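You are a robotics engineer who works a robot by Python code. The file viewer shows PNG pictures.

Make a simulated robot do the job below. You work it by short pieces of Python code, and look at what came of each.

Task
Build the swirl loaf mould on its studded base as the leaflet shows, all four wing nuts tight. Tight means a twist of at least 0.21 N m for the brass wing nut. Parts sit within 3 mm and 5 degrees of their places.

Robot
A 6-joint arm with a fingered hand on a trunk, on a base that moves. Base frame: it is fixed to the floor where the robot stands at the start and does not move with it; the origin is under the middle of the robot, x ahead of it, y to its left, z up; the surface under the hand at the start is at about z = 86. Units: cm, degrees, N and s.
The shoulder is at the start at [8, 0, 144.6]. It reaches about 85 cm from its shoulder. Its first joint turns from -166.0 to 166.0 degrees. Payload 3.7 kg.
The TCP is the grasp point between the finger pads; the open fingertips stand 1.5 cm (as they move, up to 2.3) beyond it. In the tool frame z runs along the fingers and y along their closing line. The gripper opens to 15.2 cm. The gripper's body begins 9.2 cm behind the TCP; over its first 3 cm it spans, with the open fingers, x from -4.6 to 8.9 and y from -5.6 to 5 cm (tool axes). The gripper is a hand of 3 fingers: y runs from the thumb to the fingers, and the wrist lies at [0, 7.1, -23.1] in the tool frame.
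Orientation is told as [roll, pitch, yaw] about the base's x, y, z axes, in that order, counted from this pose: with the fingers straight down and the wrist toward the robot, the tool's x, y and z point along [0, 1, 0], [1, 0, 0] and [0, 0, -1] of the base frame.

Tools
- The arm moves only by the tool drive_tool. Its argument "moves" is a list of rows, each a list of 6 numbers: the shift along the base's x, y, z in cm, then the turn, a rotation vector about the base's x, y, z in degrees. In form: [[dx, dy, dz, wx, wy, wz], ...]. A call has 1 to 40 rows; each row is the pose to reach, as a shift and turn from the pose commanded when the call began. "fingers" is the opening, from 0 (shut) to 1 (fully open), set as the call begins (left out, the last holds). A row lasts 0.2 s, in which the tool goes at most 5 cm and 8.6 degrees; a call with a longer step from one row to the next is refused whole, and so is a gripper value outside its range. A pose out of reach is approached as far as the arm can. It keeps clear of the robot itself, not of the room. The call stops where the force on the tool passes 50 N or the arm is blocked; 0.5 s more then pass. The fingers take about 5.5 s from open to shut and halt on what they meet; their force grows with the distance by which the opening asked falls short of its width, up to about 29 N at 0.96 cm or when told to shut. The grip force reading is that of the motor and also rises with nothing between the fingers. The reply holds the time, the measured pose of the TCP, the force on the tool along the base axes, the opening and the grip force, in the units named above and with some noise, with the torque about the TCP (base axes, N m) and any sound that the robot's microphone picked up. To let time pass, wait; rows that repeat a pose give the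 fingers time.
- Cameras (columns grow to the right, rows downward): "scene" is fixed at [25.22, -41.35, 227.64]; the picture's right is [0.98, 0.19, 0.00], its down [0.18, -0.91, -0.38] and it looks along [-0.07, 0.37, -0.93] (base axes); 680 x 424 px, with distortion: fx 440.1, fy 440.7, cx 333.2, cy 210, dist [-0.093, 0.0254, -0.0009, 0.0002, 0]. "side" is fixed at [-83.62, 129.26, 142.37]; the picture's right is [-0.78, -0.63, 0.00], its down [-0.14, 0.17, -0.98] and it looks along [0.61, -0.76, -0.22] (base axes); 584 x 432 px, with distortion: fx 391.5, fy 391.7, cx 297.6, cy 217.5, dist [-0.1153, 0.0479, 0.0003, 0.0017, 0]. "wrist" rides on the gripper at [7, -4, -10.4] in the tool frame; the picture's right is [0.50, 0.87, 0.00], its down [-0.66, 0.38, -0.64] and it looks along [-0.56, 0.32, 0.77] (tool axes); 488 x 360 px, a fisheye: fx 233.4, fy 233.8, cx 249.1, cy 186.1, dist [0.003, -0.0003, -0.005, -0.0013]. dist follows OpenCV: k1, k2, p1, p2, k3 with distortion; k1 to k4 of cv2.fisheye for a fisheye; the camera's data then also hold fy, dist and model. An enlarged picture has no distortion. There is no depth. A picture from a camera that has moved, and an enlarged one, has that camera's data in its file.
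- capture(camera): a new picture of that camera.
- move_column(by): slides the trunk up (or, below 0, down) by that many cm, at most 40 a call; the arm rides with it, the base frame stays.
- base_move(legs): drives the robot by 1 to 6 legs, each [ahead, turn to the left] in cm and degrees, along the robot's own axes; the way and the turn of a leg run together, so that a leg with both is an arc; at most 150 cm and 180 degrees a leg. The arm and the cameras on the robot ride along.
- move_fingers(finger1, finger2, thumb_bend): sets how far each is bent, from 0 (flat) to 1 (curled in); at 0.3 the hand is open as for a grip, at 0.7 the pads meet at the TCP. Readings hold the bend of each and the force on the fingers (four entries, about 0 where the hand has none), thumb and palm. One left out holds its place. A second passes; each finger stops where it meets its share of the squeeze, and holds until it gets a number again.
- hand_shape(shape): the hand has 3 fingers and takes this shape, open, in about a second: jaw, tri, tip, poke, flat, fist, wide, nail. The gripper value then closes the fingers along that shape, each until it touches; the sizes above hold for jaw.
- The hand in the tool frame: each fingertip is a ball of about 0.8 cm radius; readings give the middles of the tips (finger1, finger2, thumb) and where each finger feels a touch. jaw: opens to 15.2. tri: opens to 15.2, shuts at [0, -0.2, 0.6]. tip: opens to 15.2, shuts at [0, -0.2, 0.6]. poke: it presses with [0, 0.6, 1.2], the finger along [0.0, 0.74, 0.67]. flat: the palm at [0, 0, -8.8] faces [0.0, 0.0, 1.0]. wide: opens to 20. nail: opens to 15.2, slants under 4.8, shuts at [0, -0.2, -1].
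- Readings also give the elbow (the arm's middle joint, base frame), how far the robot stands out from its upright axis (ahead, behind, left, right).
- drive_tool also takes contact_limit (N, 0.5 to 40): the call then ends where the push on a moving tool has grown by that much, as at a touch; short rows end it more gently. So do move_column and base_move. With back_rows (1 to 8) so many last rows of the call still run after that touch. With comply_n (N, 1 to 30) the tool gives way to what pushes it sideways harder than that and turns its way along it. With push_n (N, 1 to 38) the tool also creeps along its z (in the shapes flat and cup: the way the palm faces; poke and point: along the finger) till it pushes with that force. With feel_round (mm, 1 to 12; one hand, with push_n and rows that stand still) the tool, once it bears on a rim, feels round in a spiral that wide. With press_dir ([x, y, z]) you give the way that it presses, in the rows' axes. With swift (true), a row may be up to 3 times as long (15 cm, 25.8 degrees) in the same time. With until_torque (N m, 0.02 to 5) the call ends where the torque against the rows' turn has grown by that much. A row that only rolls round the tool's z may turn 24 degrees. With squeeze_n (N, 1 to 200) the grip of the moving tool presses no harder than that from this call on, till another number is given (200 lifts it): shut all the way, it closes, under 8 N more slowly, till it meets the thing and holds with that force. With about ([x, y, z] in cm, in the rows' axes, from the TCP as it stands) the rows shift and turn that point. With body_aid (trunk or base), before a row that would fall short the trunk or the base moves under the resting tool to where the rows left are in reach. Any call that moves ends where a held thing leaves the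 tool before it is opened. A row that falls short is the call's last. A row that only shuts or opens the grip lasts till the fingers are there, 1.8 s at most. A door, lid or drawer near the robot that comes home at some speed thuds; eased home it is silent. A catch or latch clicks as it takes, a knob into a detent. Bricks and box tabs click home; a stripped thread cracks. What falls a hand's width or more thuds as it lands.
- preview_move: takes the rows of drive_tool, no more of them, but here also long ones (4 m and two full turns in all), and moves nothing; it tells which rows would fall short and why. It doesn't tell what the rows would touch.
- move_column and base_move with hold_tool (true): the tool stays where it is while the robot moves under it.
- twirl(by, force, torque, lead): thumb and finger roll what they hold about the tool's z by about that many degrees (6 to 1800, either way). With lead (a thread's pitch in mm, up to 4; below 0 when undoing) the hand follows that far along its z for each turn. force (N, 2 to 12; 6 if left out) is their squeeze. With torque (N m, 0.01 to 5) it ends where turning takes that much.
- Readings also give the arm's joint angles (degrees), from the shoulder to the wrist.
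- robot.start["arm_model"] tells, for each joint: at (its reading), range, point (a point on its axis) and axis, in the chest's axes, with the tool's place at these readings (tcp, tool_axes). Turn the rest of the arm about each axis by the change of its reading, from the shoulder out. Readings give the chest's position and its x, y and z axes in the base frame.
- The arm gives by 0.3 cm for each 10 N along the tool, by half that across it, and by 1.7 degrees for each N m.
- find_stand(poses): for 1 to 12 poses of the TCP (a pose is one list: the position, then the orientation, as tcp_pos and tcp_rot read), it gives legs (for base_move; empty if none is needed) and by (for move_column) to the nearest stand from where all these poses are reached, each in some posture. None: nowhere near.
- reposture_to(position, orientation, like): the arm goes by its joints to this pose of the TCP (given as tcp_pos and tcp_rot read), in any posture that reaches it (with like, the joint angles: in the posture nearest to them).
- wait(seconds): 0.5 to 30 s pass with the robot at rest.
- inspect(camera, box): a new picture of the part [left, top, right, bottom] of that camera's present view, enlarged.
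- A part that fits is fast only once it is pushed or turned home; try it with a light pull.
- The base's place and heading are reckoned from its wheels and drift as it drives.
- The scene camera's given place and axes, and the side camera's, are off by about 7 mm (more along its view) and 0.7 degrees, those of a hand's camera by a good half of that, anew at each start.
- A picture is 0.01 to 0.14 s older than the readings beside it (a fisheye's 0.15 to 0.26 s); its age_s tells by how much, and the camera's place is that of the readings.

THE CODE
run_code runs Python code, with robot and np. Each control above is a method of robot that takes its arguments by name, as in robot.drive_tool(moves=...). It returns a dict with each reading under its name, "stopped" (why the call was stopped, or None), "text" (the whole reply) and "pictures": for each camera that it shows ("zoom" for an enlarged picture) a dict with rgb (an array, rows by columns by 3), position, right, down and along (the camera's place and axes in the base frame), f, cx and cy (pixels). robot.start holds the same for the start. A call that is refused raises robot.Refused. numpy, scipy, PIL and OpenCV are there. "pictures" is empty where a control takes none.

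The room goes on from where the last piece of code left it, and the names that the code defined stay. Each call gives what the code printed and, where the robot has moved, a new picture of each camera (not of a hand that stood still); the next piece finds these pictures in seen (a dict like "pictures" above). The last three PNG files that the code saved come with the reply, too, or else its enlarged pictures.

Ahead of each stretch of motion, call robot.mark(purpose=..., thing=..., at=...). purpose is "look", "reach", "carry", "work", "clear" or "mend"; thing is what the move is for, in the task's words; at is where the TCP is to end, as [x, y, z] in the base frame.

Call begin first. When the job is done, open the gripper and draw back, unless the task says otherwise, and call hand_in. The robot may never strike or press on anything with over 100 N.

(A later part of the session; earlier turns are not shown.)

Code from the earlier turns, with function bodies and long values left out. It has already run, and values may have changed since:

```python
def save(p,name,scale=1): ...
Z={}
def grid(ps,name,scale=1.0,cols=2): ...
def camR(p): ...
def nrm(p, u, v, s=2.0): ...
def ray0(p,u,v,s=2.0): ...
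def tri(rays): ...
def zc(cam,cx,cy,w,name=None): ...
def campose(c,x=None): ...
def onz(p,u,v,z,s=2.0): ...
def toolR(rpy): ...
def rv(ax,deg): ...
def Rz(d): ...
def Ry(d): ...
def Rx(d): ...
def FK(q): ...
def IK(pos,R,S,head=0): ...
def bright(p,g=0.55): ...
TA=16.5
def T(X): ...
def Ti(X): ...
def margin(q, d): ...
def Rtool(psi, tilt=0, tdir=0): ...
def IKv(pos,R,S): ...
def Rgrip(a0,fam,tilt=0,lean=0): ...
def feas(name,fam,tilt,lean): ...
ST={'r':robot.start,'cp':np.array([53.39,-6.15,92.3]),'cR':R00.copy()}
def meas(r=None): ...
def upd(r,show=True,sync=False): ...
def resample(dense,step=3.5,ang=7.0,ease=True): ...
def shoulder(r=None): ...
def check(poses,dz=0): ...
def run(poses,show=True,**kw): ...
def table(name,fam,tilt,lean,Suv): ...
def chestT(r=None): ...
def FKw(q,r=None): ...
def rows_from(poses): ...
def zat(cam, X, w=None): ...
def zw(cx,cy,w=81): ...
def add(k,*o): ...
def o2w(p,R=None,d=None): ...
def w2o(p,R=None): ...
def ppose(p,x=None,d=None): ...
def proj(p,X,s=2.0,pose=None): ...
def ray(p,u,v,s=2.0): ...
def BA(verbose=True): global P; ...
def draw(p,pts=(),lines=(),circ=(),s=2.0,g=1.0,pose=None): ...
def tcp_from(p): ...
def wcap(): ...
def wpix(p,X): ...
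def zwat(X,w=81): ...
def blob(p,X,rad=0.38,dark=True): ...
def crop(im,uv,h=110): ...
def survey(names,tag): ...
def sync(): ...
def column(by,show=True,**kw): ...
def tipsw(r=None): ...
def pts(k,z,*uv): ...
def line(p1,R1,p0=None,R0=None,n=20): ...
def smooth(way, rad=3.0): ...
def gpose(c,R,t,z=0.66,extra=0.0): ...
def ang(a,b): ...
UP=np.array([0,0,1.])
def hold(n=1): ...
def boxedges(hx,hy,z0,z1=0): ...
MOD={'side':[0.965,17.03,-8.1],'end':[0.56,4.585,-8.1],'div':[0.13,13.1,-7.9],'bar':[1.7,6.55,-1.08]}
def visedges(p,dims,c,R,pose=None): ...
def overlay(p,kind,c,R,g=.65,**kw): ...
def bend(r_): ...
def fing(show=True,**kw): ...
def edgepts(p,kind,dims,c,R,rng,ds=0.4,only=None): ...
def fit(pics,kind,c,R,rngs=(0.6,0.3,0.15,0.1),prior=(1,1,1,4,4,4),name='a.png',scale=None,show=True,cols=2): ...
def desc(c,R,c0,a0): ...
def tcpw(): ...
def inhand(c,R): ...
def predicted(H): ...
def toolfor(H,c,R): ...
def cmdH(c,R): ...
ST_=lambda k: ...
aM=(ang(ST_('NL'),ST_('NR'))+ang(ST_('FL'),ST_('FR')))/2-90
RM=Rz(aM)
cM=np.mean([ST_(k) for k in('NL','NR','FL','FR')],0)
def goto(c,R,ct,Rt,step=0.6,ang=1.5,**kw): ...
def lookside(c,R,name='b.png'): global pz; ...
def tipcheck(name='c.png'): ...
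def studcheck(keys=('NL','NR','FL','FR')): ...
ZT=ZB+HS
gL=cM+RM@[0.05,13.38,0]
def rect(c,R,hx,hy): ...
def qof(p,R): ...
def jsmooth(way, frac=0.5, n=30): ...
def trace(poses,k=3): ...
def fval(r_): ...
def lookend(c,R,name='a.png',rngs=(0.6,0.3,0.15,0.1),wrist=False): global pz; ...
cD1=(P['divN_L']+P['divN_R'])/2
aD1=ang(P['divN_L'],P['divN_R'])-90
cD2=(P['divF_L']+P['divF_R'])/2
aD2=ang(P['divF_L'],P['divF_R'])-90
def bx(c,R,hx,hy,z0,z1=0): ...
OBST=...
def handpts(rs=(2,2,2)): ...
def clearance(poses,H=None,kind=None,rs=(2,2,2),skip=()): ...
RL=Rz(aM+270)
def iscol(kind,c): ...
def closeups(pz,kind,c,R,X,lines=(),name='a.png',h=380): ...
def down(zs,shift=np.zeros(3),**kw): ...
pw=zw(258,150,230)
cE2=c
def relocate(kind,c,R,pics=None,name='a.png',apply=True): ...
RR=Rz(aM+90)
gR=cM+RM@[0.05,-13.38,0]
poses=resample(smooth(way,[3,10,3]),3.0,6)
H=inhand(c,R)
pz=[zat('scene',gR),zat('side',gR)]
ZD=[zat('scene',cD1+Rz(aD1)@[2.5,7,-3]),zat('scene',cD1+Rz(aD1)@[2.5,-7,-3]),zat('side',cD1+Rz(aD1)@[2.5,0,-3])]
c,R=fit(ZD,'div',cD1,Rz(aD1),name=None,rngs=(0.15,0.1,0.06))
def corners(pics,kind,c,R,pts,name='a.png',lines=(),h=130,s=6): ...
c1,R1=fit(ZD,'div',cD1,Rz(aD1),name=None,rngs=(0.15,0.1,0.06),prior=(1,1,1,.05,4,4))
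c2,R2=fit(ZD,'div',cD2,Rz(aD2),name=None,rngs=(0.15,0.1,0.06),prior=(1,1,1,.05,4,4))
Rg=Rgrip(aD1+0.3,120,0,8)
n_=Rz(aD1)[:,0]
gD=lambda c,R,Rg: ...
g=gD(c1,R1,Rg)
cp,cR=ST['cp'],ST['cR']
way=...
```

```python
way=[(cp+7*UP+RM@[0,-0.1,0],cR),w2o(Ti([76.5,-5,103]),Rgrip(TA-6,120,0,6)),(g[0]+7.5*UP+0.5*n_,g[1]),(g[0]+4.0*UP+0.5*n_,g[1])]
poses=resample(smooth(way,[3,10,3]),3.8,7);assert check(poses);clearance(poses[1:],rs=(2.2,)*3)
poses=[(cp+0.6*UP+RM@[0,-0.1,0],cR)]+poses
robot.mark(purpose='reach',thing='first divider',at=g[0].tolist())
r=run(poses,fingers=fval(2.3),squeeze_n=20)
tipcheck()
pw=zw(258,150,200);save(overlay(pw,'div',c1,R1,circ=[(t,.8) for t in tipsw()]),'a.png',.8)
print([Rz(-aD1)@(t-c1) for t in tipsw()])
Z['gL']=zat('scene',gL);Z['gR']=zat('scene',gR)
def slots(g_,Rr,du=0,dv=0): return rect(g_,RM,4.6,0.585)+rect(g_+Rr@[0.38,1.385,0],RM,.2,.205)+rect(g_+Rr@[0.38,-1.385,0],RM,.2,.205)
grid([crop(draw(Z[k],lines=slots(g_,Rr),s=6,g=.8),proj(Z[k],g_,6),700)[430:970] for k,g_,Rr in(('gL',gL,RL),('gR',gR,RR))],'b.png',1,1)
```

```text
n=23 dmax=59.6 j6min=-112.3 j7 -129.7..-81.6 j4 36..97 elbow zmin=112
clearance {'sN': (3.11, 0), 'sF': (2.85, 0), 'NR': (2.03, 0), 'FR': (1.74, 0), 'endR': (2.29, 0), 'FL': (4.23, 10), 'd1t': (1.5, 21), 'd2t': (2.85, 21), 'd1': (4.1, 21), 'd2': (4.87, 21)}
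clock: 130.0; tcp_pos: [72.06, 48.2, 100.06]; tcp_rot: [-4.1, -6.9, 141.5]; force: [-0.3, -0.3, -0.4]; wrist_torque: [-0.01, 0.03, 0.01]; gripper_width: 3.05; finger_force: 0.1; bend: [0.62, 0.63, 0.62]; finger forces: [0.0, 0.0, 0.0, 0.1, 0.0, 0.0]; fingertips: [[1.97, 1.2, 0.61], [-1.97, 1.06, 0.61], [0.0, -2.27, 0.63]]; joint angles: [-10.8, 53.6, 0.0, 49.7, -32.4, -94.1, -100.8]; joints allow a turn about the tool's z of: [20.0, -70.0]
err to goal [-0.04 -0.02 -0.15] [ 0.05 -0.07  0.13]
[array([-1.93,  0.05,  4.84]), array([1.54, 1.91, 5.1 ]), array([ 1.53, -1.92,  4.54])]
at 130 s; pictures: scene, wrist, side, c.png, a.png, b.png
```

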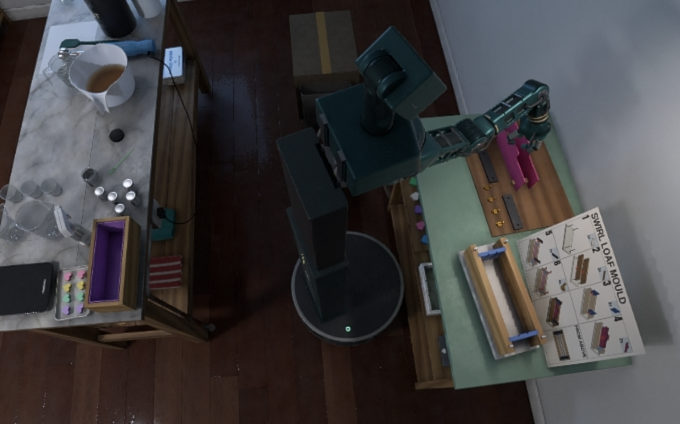

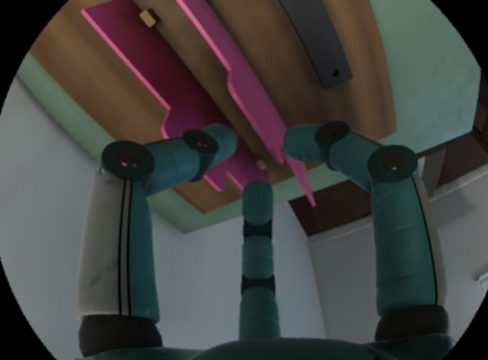

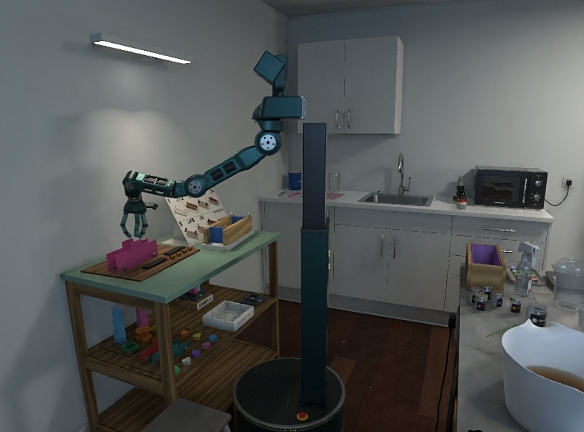

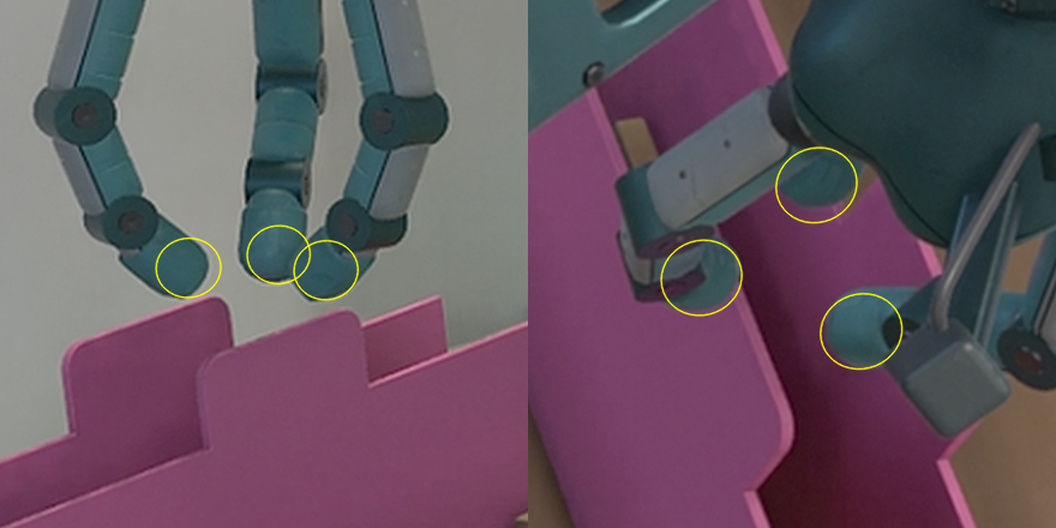

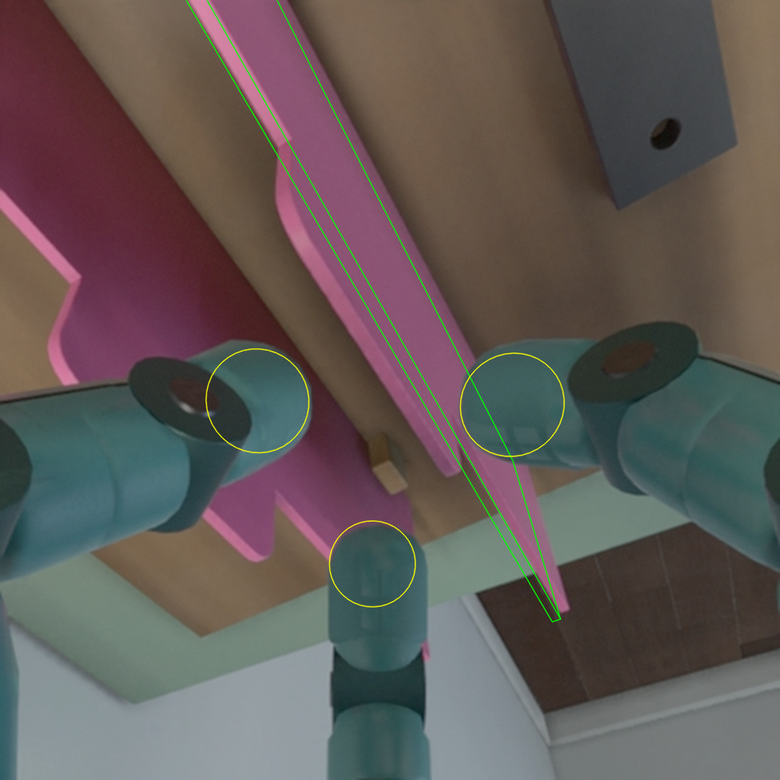

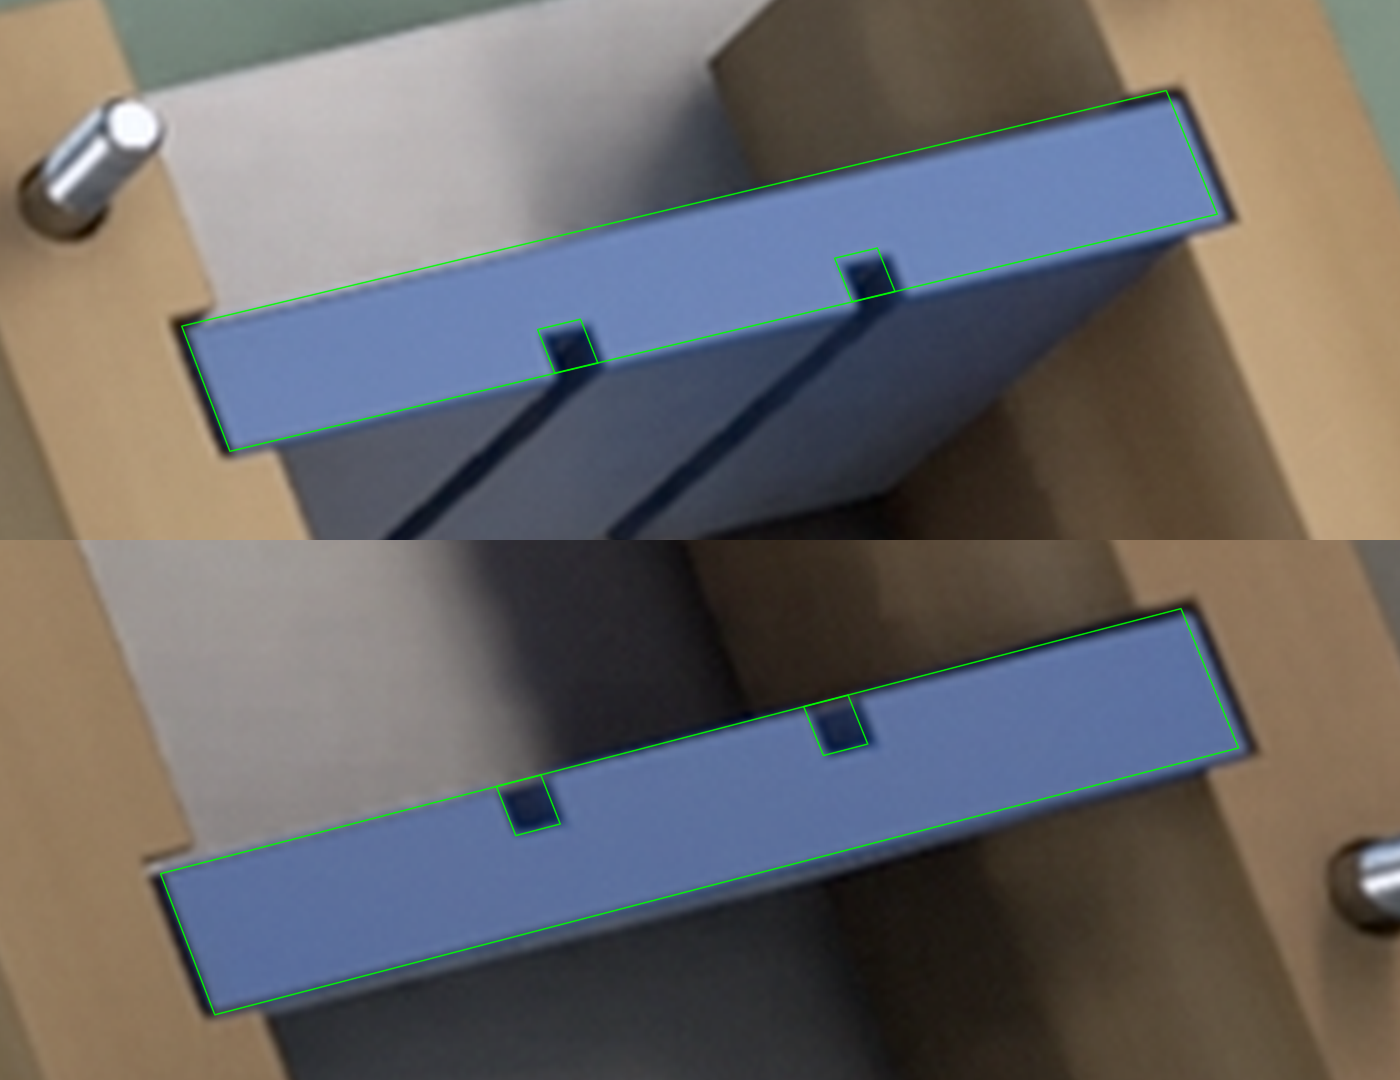

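```python
def slotpt(k,g_,y0,pa,pb):
    uv0=np.round(proj(Z[k],g_,6));f=lambda q:onz(Z[k],uv0[0]+q[0]-700,uv0[1]+q[1]-y0,ZT,6);a,b=f(pa),f(pb);return (a+b)/2,np.linalg.norm(a-b)
SL={}
for nm,l,r_ in (('N',((542,334),(588,324)),((516,837),(563,826))),('F',((840,264),(884,254)),((826,758),(873,746)))):
    a,wa=slotpt('gL',gL,270,*l);b,wb=slotpt('gR',gR,810,*r_);SL[nm]=(a,b);print(nm,RM.T@(a-cM),RM.T@(b-cM),np.linalg.norm(a-b),wa,wb)
g=(g[0]-0.18*n_+0.1*UP,Rz(0.3)@g[1])
poses=resample(smooth([(g[0]+3.0*UP+0.5*n_,g[1]),(g[0]+1.2*UP+0.45*n_,g[1]),g],0.6),0.9,3);assert check(poses)
r=run(poses)
tp=[Rz(-aD1)@(t-c1)+[0.18,0,0] for t in tipsw()];print(tp)
def lookdiv(c,R,name='a.png',rngs=(0.6,0.3,0.15,0.1,0.07),**kw):
    global pz
    pz=[zat('scene',c+R@[0,7,-4]),zat('scene',c+R@[0,-7,-4]),zat('side',c-3*UP)]
    return fit(pz,'div',c,R,name=name,rngs=rngs,scale=0.5,**kw)
if not r['stopped'] and max(r['finger forces'])<0.5:
    r=fing(finger1=0.8,finger2=bend(1.6),thumb_bend=bend(1.6))
    c,R=lookdiv(c1,R1,rngs=(0.3,0.15,0.1));print(desc(c,R,c1,aD1))
```

```text
N [-1.3  13.15 -2.15] [ -1.33 -13.23  -2.15] 26.37311312594014 0.4248790768098204 0.41857955488529835
F [ 1.47 13.14 -2.15] [  1.46 -13.23  -2.15] 26.37081247010889 0.40921751941275764 0.4233150352797972
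n=7 dmax=58.2 j6min=-94.2 j7 -100.9..-98.0 j4 47..50 elbow zmin=120
clock: 131.6; tcp_pos: [71.46, 47.96, 96.19]; tcp_rot: [-4.1, -6.9, 141.5]; force: [0.3, 0.2, 1.2]; wrist_torque: [0.01, -0.03, -0.02]; gripper_width: 3.05; finger_force: 0.1; bend: [0.62, 0.63, 0.62]; finger forces: [0.1, 0.0, 0.0, 0.0, 0.0, 0.0]; fingertips: [[1.97, 1.2, 0.61], [-1.97, 1.06, 0.61], [0.0, -2.27, 0.63]]; joint angles: [-11.1, 51.0, 0.0, 46.6, -32.4, -89.4, -97.5]; joints allow a turn about the tool's z of: [20.0, -70.0]
err to goal [-0.   -0.01 -0.12] [ 0.05 -0.07 -0.17]
[array([-2.39,  0.2 ,  0.97]), array([1.07, 2.06, 1.23]), array([ 1.07, -1.77,  0.68])]
clock: 133.0; tcp_pos: [71.51, 47.97, 96.21]; tcp_rot: [-4.3, -6.9, 141.5]; force: [1.0, 1.0, -0.2]; mean force: [0.39, 0.13, -0.09]; wrist_torque: [0.03, -0.04, -0.02]; gripper_width: 0.79; finger_force: 6.5; bend: [0.73, 0.64, 0.65]; finger forces: [6.2, 3.8, 0.0, 0.0, 3.0, 0.1]; fingertips: [[0.43, 0.22, -0.07], [-1.57, 0.95, 0.82], [0.08, -1.84, 0.68]]; touch: [[-0.01, 0.0, -0.06], [-1.02, 1.17, 0.73], [0.63, -1.5, 0.59]]; joint angles: [-11.1, 50.9, 0.0, 46.8, -32.4, -89.4, -97.5]
['scene:58/59 med0.008', 'scene:88/103 med0.013', 'side:118/139 med0.023']
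[-0.15  0.    0.05  0.03  0.95  0.08]
at 133 s; pictures: scene, wrist, side, a.png
```

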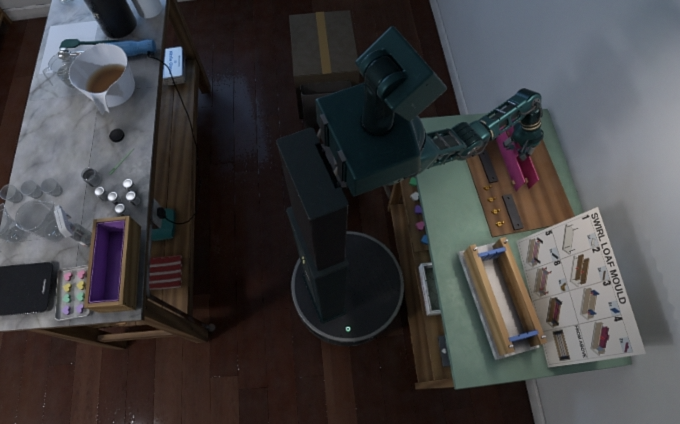

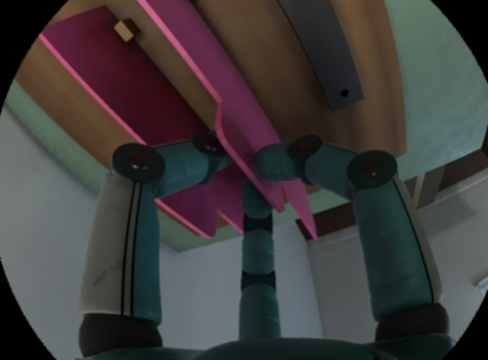

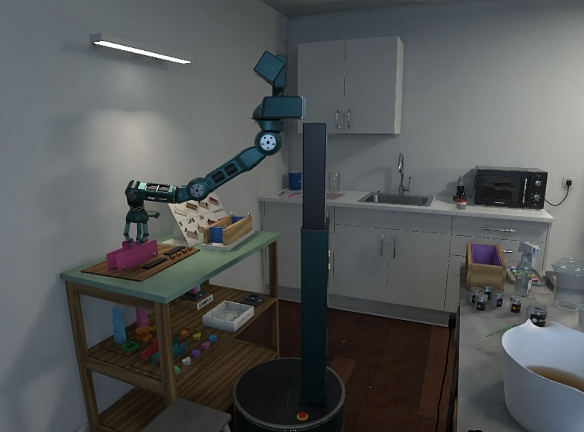

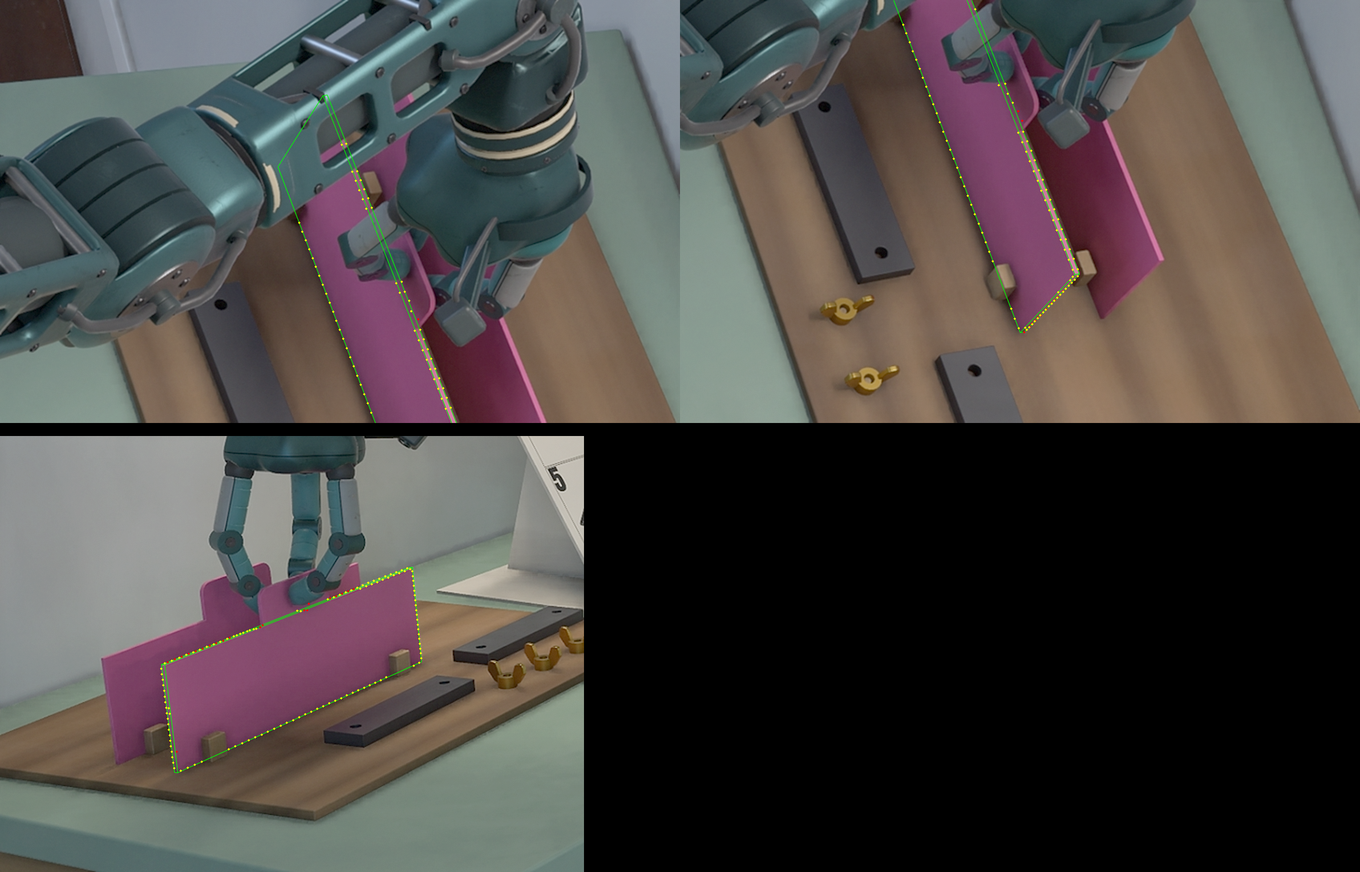

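```python
S0=o2w(shoulder()[0]);S0[2]=148
for tilt in (0,8,16,24):
    R1_=Rgrip(aM,120,tilt,8);print(tilt,[np.round(IKv(cM+RM@[du,0,0]+dz*UP,R1_,S0)) for du in (1.4,-1.3) for dz in (10,0)])
robot.mark(purpose='mend',thing='first divider',at=ST['cp'].tolist())
r=fing(finger1=0.67)
r=fing(finger1=0.745,finger2=0.685,thumb_bend=0.685)
```

```text
0 [array([   8., -164.]), array([  10., -162.]), array([   6., -166.]), array([   8., -164.])]
8 [array([   9., -163.]), array([   9., -163.]), array([   7., -165.]), array([   6., -166.])]
16 [array([  10., -162.]), array([   7., -165.]), array([   8., -164.]), array([   4., -168.])]
24 [array([  10., -162.]), array([   4., -168.]), array([   7., -165.]), array([   0., -172.])]
clock: 134.3; tcp_pos: [71.47, 47.95, 96.22]; tcp_rot: [-4.1, -6.9, 141.5]; force: [0.1, -1.3, 0.1]; mean force: [-0.28, -0.07, -0.09]; wrist_torque: [-0.01, 0.02, 0.0]; gripper_width: 1.1; finger_force: 0.1; bend: [0.69, 0.65, 0.65]; finger forces: [0.1, 0.0, 0.0, 0.0, 0.0, 0.1]; fingertips: [[0.98, 0.56, 0.37], [-1.52, 0.91, 0.63], [0.01, -1.81, 0.62]]; joint angles: [-11.1, 51.0, 0.0, 46.7, -32.4, -89.4, -97.5]
clock: 135.3; tcp_pos: [71.49, 47.96, 96.21]; tcp_rot: [-4.1, -6.9, 141.5]; force: [0.5, -0.3, -0.5]; mean force: [0.36, -0.21, 0.43]; wrist_torque: [0.0, -0.03, 0.04]; gripper_width: 0.26; finger_force: 10.0; bend: [0.7, 0.68, 0.69]; finger forces: [9.6, 4.6, 0.1, 0.0, 5.3, 0.0]; fingertips: [[0.8, 0.58, 0.5], [-0.91, 0.59, 0.56], [-0.05, -1.1, 0.63]]; touch: [[0.29, 0.11, 0.38], [-0.42, 0.91, 0.6], [0.54, -0.85, 0.63]]; joint angles: [-11.1, 51.0, 0.0, 46.7, -32.4, -89.4, -97.5]
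at 135 s; pictures: scene, wrist, side
```

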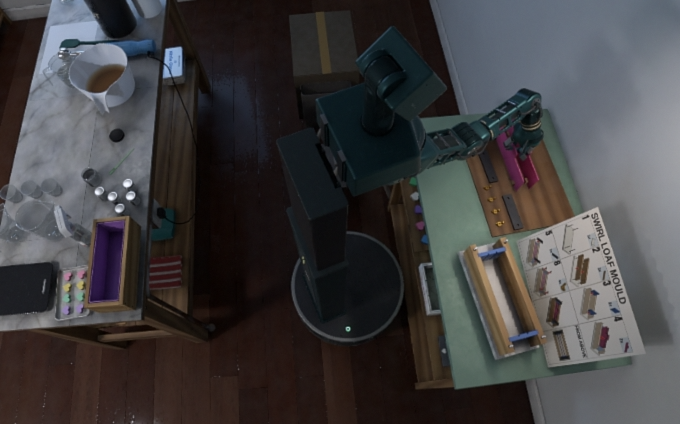

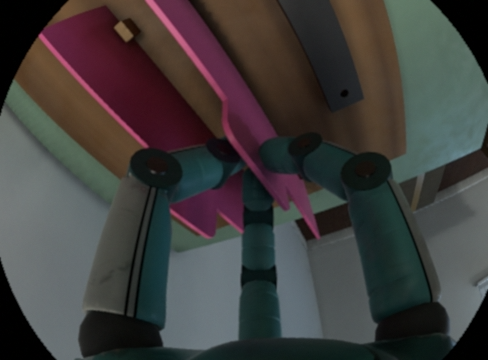

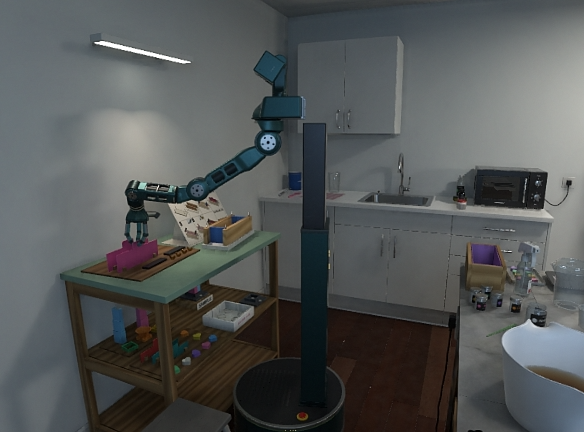

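```python
c,R=lookdiv(c1,R1,rngs=(0.3,0.15,0.1),name=None);print(desc(c,R,c1,aD1));H=inhand(c,R)
tD={k:((SL[k][0]+SL[k][1])/2,ang(*SL[k])-90) for k in SL}
robot.mark(purpose='carry',thing='first divider',at=toolfor(H,tD['F'][0]-0.15*UP,RM)[0].tolist())
del OBST['d1'],OBST['d1t']
r=column(9.3)
c,R=lookdiv(*predicted(H),rngs=(1.2,0.8,0.5,0.3,0.15,0.1));print(desc(c,R,c1,aD1))
```

```text
['scene:55/56 med0.007', 'scene:91/99 med0.012', 'side:128/150 med0.023']
[-0.45  0.01  0.03  0.09 -1.43  0.08]
clock: 137.0; tcp_pos: [71.47, 48.05, 105.39]; tcp_rot: [-4.1, -6.9, 141.5]; force: [0.3, -1.1, -0.1]; wrist_torque: [0.03, -0.01, 0.04]; gripper_width: 0.2; finger_force: 9.3; bend: [0.7, 0.69, 0.68]; finger forces: [10.2, 4.7, 0.0, 0.1, 5.4, 0.0]; fingertips: [[0.8, 0.58, 0.5], [-0.99, 0.48, 0.63], [0.02, -0.95, 0.6]]; touch: [[0.38, 0.18, 0.42], [-0.35, 0.79, 0.56], [0.48, -0.78, 0.59]]; joint angles: [-11.1, 51.1, 0.0, 46.8, -32.4, -89.6, -97.7]
['scene:54/54 med0.012', 'scene:105/108 med0.012', 'side:120/152 med0.039']
[-0.54  0.    9.33 -0.19 -0.42  0.05]
at 137 s; pictures: scene, wrist, side, a.png
```

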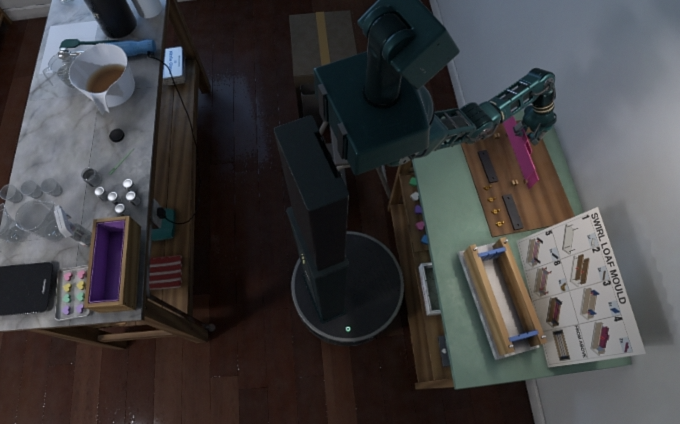

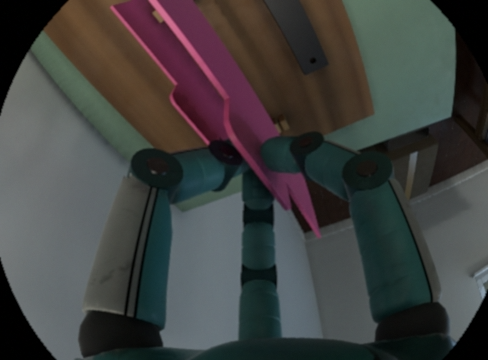

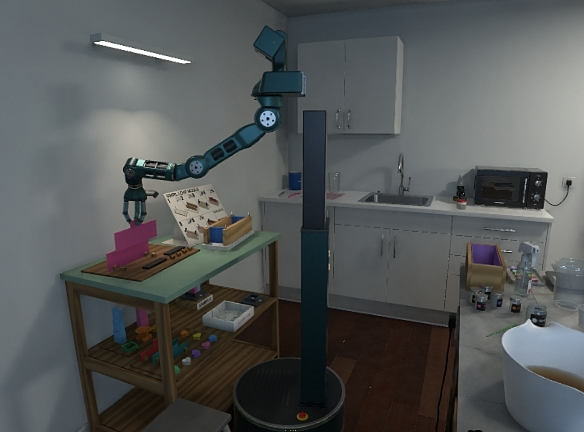

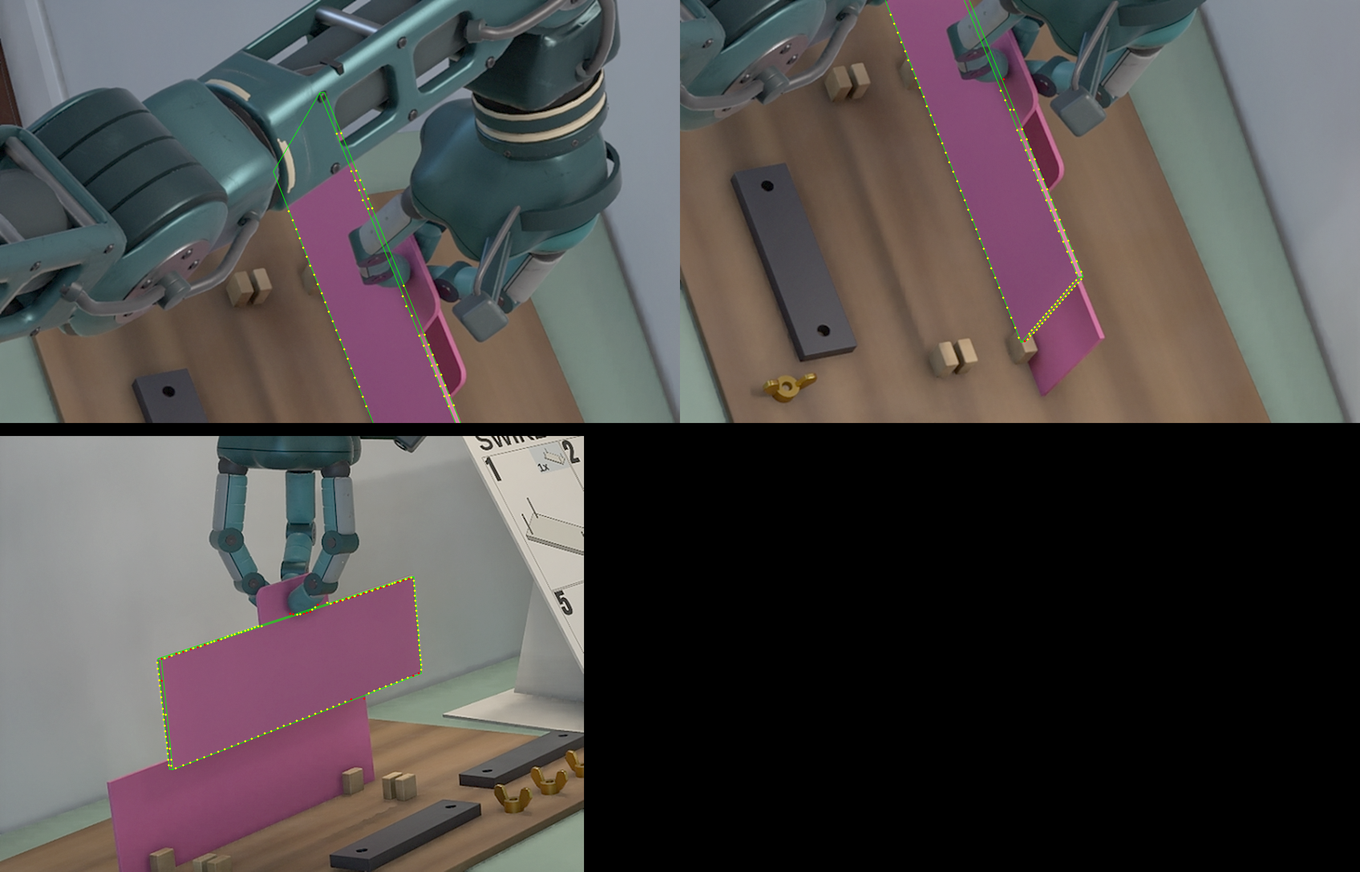

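```python
HD=7.82
H=cmdH(c,R);tc,ta=tD['F'];RD=Rz(ta)
way=[toolfor(H,Ti([77,18,107.6]),Rz(aM)),toolfor(H,tc+RM@[0,8,HD+3.3],RD),toolfor(H,tc+(HD+1.0)*UP,RD)]
poses=resample(smooth(way,[5,5]),2.4,4);assert check(poses);clearance(poses,H,'div',rs=(1,1,1))
r=run(poses)
def silhouette(p,dims,c,R):
    ol=R.T@(ppose(p)[0]-c);return [i for i,(a,b,n1,n2) in enumerate(boxedges(*dims)) if ((ol-(a+b)/2)@n1>0)!=((ol-(a+b)/2)@n2>0)]
def lookdiv(c,R,name='a.png',rngs=(0.6,0.3,0.15,0.1,0.07),new=True,**kw):
    global pz
    if new: pz=[zat('scene',c+R@[0,7,-4]),zat('scene',c+R@[0,-7,-4]),zat('side',c-3*UP)]
    for p in pz: p['only']=silhouette(p,MOD['div'],c,R)
    return fit(pz,'div',c,R,name=name,rngs=rngs,scale=0.5,**kw)
c,R=lookdiv(*predicted(H),rngs=(1.2,0.8,0.5,0.3,0.15,0.1));print(desc(c,R,tc+HD*UP,ta))
for dm in ((0.14,13.1,7.82),(0.15,13.12,7.85),(0.15,13.12,7.9),(0.16,13.13,7.85),(0.15,13.15,7.85),(0.15,13.1,7.8)):
    MOD['div']=[dm[0],dm[1],-dm[2]];c_,R_=lookdiv(c,R,name=None,new=False,rngs=(0.2,0.15,0.12));print(dm,desc(c_,R_,tc+dm[2]*UP,ta))
```

```text
n=25 dmax=57.3 j6min=-107.3 j7 -163.6..-100.3 j4 52..112 elbow zmin=117
clearance {'FL': (1.18, 15), 'sF': (2.84, 24), 'endL': (1.0, 24), 'endR': (1.0, 24), 'FR': (3.78, 24)}
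clock: 142.4; tcp_pos: [72.43, -3.89, 106.9]; tcp_rot: [-3.7, -7.3, 144.9]; force: [0.0, -0.3, -1.3]; wrist_torque: [0.06, -0.04, 0.01]; gripper_width: 0.2; finger_force: 10.2; bend: [0.7, 0.69, 0.68]; finger forces: [10.3, 4.8, 0.1, 0.0, 5.3, 0.0]; fingertips: [[0.8, 0.58, 0.5], [-0.99, 0.48, 0.63], [-0.02, -1.01, 0.51]]; touch: [[0.39, 0.27, 0.49], [-0.37, 0.81, 0.66], [0.53, -0.69, 0.47]]; joint angles: [51.7, 27.5, 0.0, 95.8, -6.2, -90.8, -163.7]; joints allow a turn about the tool's z of: [70.0, -10.0]
err to goal [ 0.01 -0.13 -0.05] [-0.05  0.03  0.02]
['scene:35/36 med0.012', 'scene:62/62 med0.010', 'side:70/115 med0.041']
[-0.06  0.02  0.91 -0.36  0.45  0.  ]
['scene:35/36 med0.012', 'scene:62/62 med0.009', 'side:70/115 med0.042']
(0.14, 13.1, 7.82) [-0.06  0.02  0.9  -0.35  0.46  0.  ]
['scene:34/38 med0.006', 'scene:61/61 med0.014', 'side:76/114 med0.037']
(0.15, 13.12, 7.85) [-0.13  0.04  1.01 -0.17  0.17  0.03]
['scene:37/37 med0.018', 'scene:62/62 med0.008', 'side:66/115 med0.057']
(0.15, 13.12, 7.9) [-0.08  0.04  0.84 -0.39  0.01  0.01]
['scene:34/38 med0.005', 'scene:61/61 med0.014', 'side:73/114 med0.038']
(0.16, 13.13, 7.85) [-0.14  0.04  1.02 -0.15  0.02  0.06]
['scene:34/35 med0.005', 'scene:61/61 med0.015', 'side:76/114 med0.036']
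(0.15, 13.15, 7.85) [-0.13  0.06  1.01 -0.1   0.18  0.1 ]
['scene:36/36 med0.005', 'scene:61/61 med0.015', 'side:81/115 med0.035']
(0.15, 13.1, 7.8) [-0.1   0.02  1.01 -0.2   0.37  0.02]
at 142 s; pictures: scene, wrist, side, a.png
```

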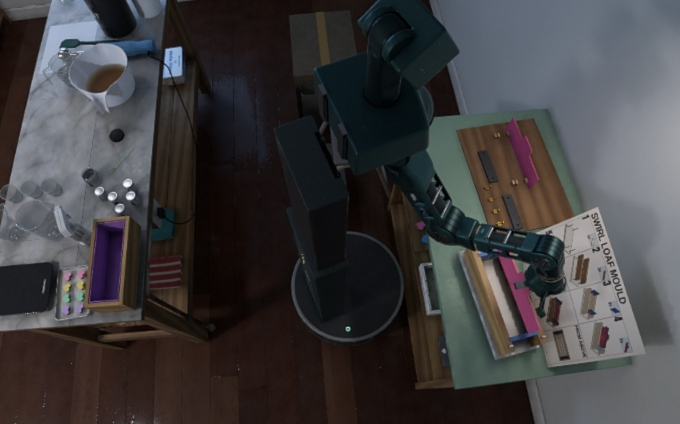

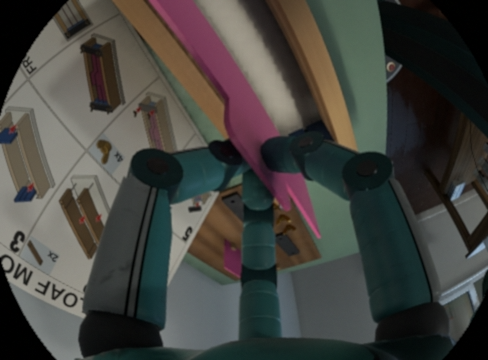

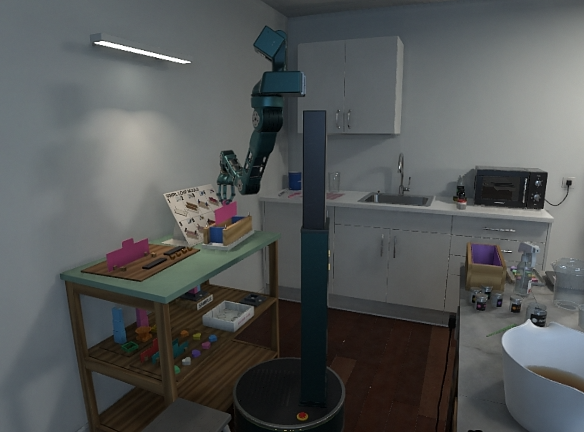

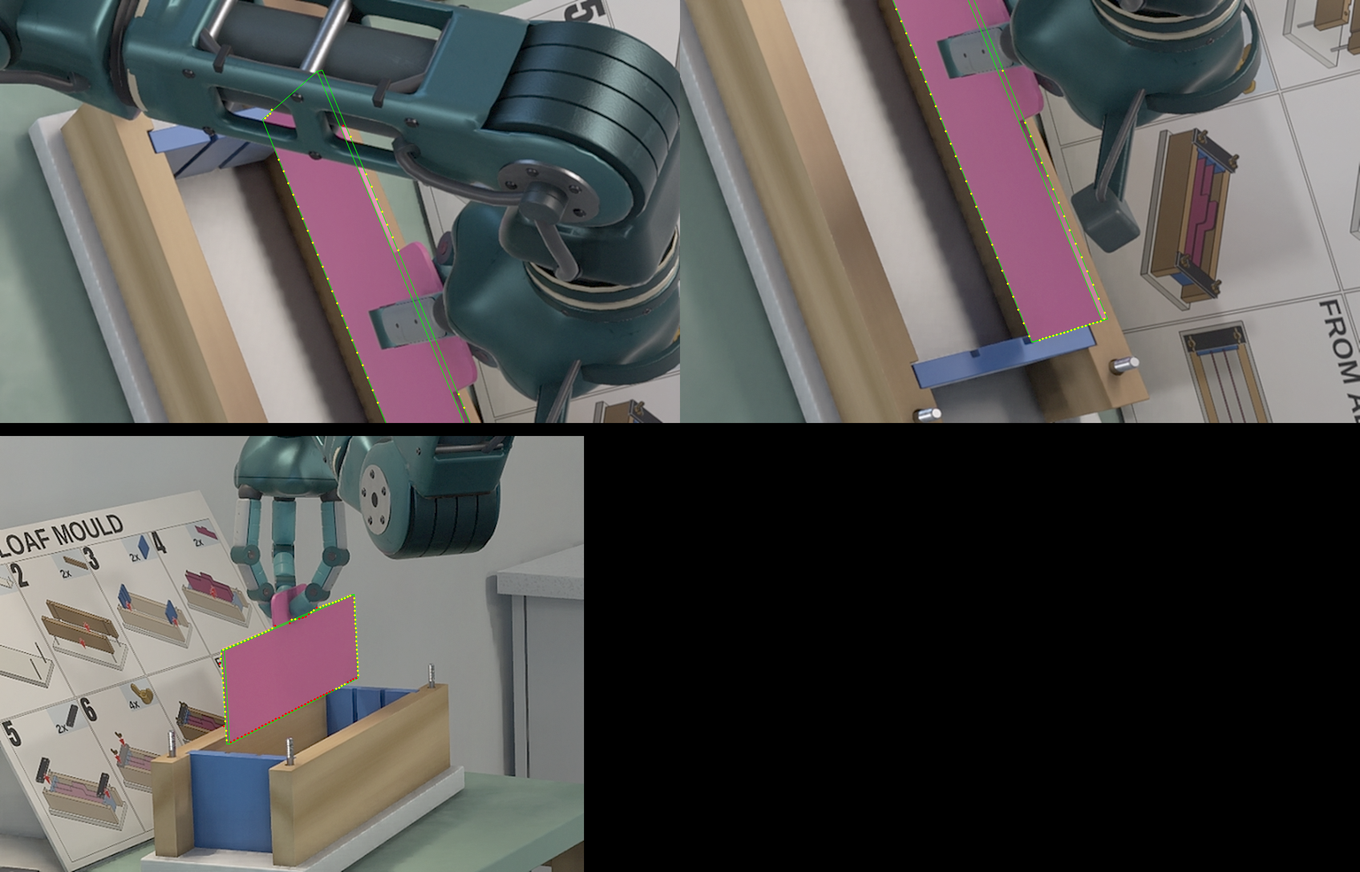

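```python
for dm in ((0.14,13.1,7.75),(0.14,13.1,7.7),(0.14,13.1,7.65),(0.13,13.08,7.7)):
    MOD['div']=[dm[0],dm[1],-dm[2]];c_,R_=lookdiv(c,R,name=None,new=False,rngs=(0.3,0.2,0.15));print(dm,desc(c_,R_,tc+dm[2]*UP,ta),[np.round(RD.T@(c_+R_@[0,s_*13.1,-dm[2]]-tc)-[0,s_*13.1,0],2) for s_ in (1,-1)])
HD=7.72;MOD['div']=[0.14,13.1,-HD];c,R=lookdiv(c,R,name=None,new=False,rngs=(0.3,0.2,0.15))
def slotlines(k): return sum([rect(SL[k][i]+RM@[0,s_*0.21,0],RM,.21,.21) for i,s_ in((0,-1),(1,1))],[])
corners(pz,'div',c,R,[c+R@[0,a*13.1,z] for a in(1,-1) for z in(0,-HD)],h=180,s=8,lines=slotlines('F'))
```

```text
['scene:36/39 med0.004', 'scene:62/62 med0.016', 'side:106/115 med0.032']
(0.14, 13.1, 7.75) [-0.07  0.02  1.01 -0.22  0.68  0.02] [array([-0.16, -0.01,  0.96]), array([-0.15, -0.01,  1.06])]
['scene:36/39 med0.005', 'scene:62/62 med0.015', 'side:106/115 med0.025']
(0.14, 13.1, 7.7) [-0.05  0.02  1.01 -0.25  0.84  0.03] [array([-0.17, -0.01,  0.96]), array([-0.15, -0.01,  1.07])]
['scene:36/38 med0.005', 'scene:62/62 med0.015', 'side:104/115 med0.012']
(0.14, 13.1, 7.65) [-0.03  0.02  1.03 -0.26  1.09  0.03] [array([-0.18, -0.01,  0.98]), array([-0.17, -0.01,  1.09])]
['scene:36/38 med0.006', 'scene:62/62 med0.015', 'side:106/115 med0.025']
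(0.13, 13.08, 7.7) [-0.03  0.01  1.01 -0.31  1.01 -0.04] [array([-0.16, -0.03,  0.94]), array([-0.17, -0.03,  1.08])]
['scene:36/39 med0.006', 'scene:62/62 med0.016', 'side:106/115 med0.030']
at 142 s; pictures: a.png
```

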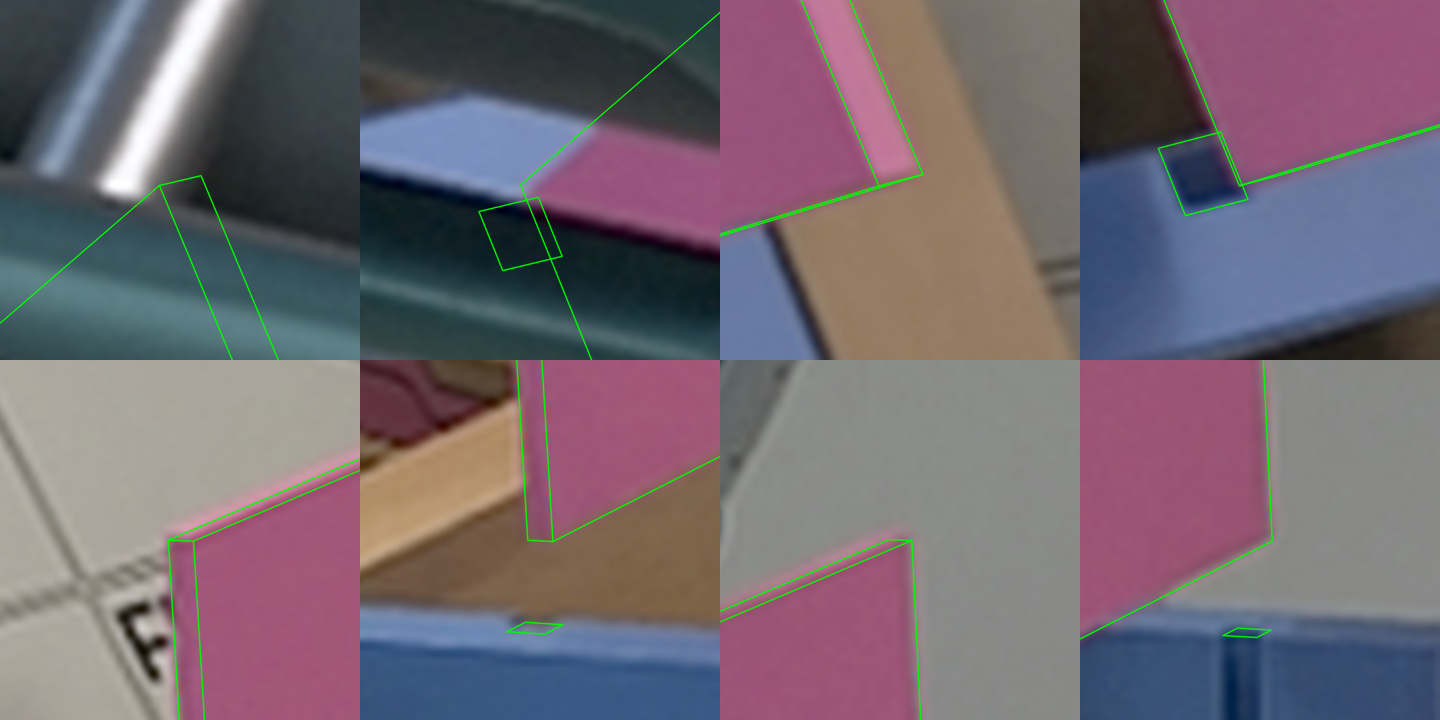

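```python
HD=7.8;MOD['div']=[0.14,13.1,-HD]
def lookdiv(c,R,name='a.png',rngs=(0.6,0.3,0.15,0.1,0.07),new=True,**kw):
    global pz
    if new: pz=[zat('scene',c+R@[0,7,-4]),zat('scene',c+R@[0,-7,-4]),zat('side',c-3*UP)]
    E=boxedges(*MOD['div'])
    for p in pz:
        p['only']=silhouette(p,MOD['div'],c,R)
        if p['cam']=='side': p['only']=[i for i in p['only'] if not(E[i,0,2]==0 and E[i,1,2]==0)]
    return fit(pz,'div',c,R,name=name,rngs=rngs,scale=0.5,**kw)
def divrep(c,R): print(desc(c,R,tc+HD*UP,ta),[np.round(RD.T@(c+R@[0,s_*13.1,-HD]-tc)-[0,s_*13.1,0],2) for s_ in (1,-1)])
tc=tD['F'][0]+RM@[-0.02,0,0.04]
c,R=lookdiv(c,R,name=None,new=False,rngs=(0.3,0.2,0.12));divrep(c,R)
ct=tc+(HD+0.25)*UP
r=goto(c,R,ct,RD,step=0.45)
c,R=lookdiv(ct,RD,name=None,rngs=(0.3,0.2,0.12));divrep(c,R)
corners(pz,'div',c,R,[c+R@[0,a*13.1,-HD] for a in(1,-1)],h=180,s=10,lines=slotlines('F'))
```

```text
['scene:37/37 med0.010', 'scene:61/61 med0.012', 'side:70/78 med0.017']
[-0.08  0.03  1.   -0.3   0.57 -0.06] [array([-0.14, -0.01,  0.93]), array([-0.17, -0.01,  1.07])]
n=2 dmax=46.3 j6min=-90.3 j7 -163.5..-163.4 j4 95..95 elbow zmin=119
clock: 143.1; tcp_pos: [72.48, -3.87, 106.22]; tcp_rot: [-4.2, -7.5, 144.8]; force: [0.4, 0.0, -1.5]; wrist_torque: [-0.02, -0.03, 0.0]; gripper_width: 0.2; finger_force: 10.2; bend: [0.7, 0.69, 0.68]; finger forces: [10.2, 4.8, 0.0, 0.1, 5.5, 0.0]; fingertips: [[0.8, 0.58, 0.5], [-0.99, 0.48, 0.63], [-0.02, -1.01, 0.51]]; touch: [[0.29, 0.29, 0.5], [-0.4, 0.79, 0.54], [0.51, -0.68, 0.52]]; joint angles: [51.8, 27.2, 0.0, 94.8, -5.8, -89.7, -163.4]; joints allow a turn about the tool's z of: [70.0, -10.0]
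err to goal [-0.01 -0.1   0.01] [-0.03  0.31 -0.2 ]
['scene:37/37 med0.011', 'scene:61/61 med0.004', 'side:75/78 med0.005']
[-0.01  0.04  0.29  0.14  0.33 -0.04] [array([-0.04,  0.05,  0.33]), array([-0.06,  0.05,  0.26])]
at 143 s; pictures: scene, wrist, side, a.png
```

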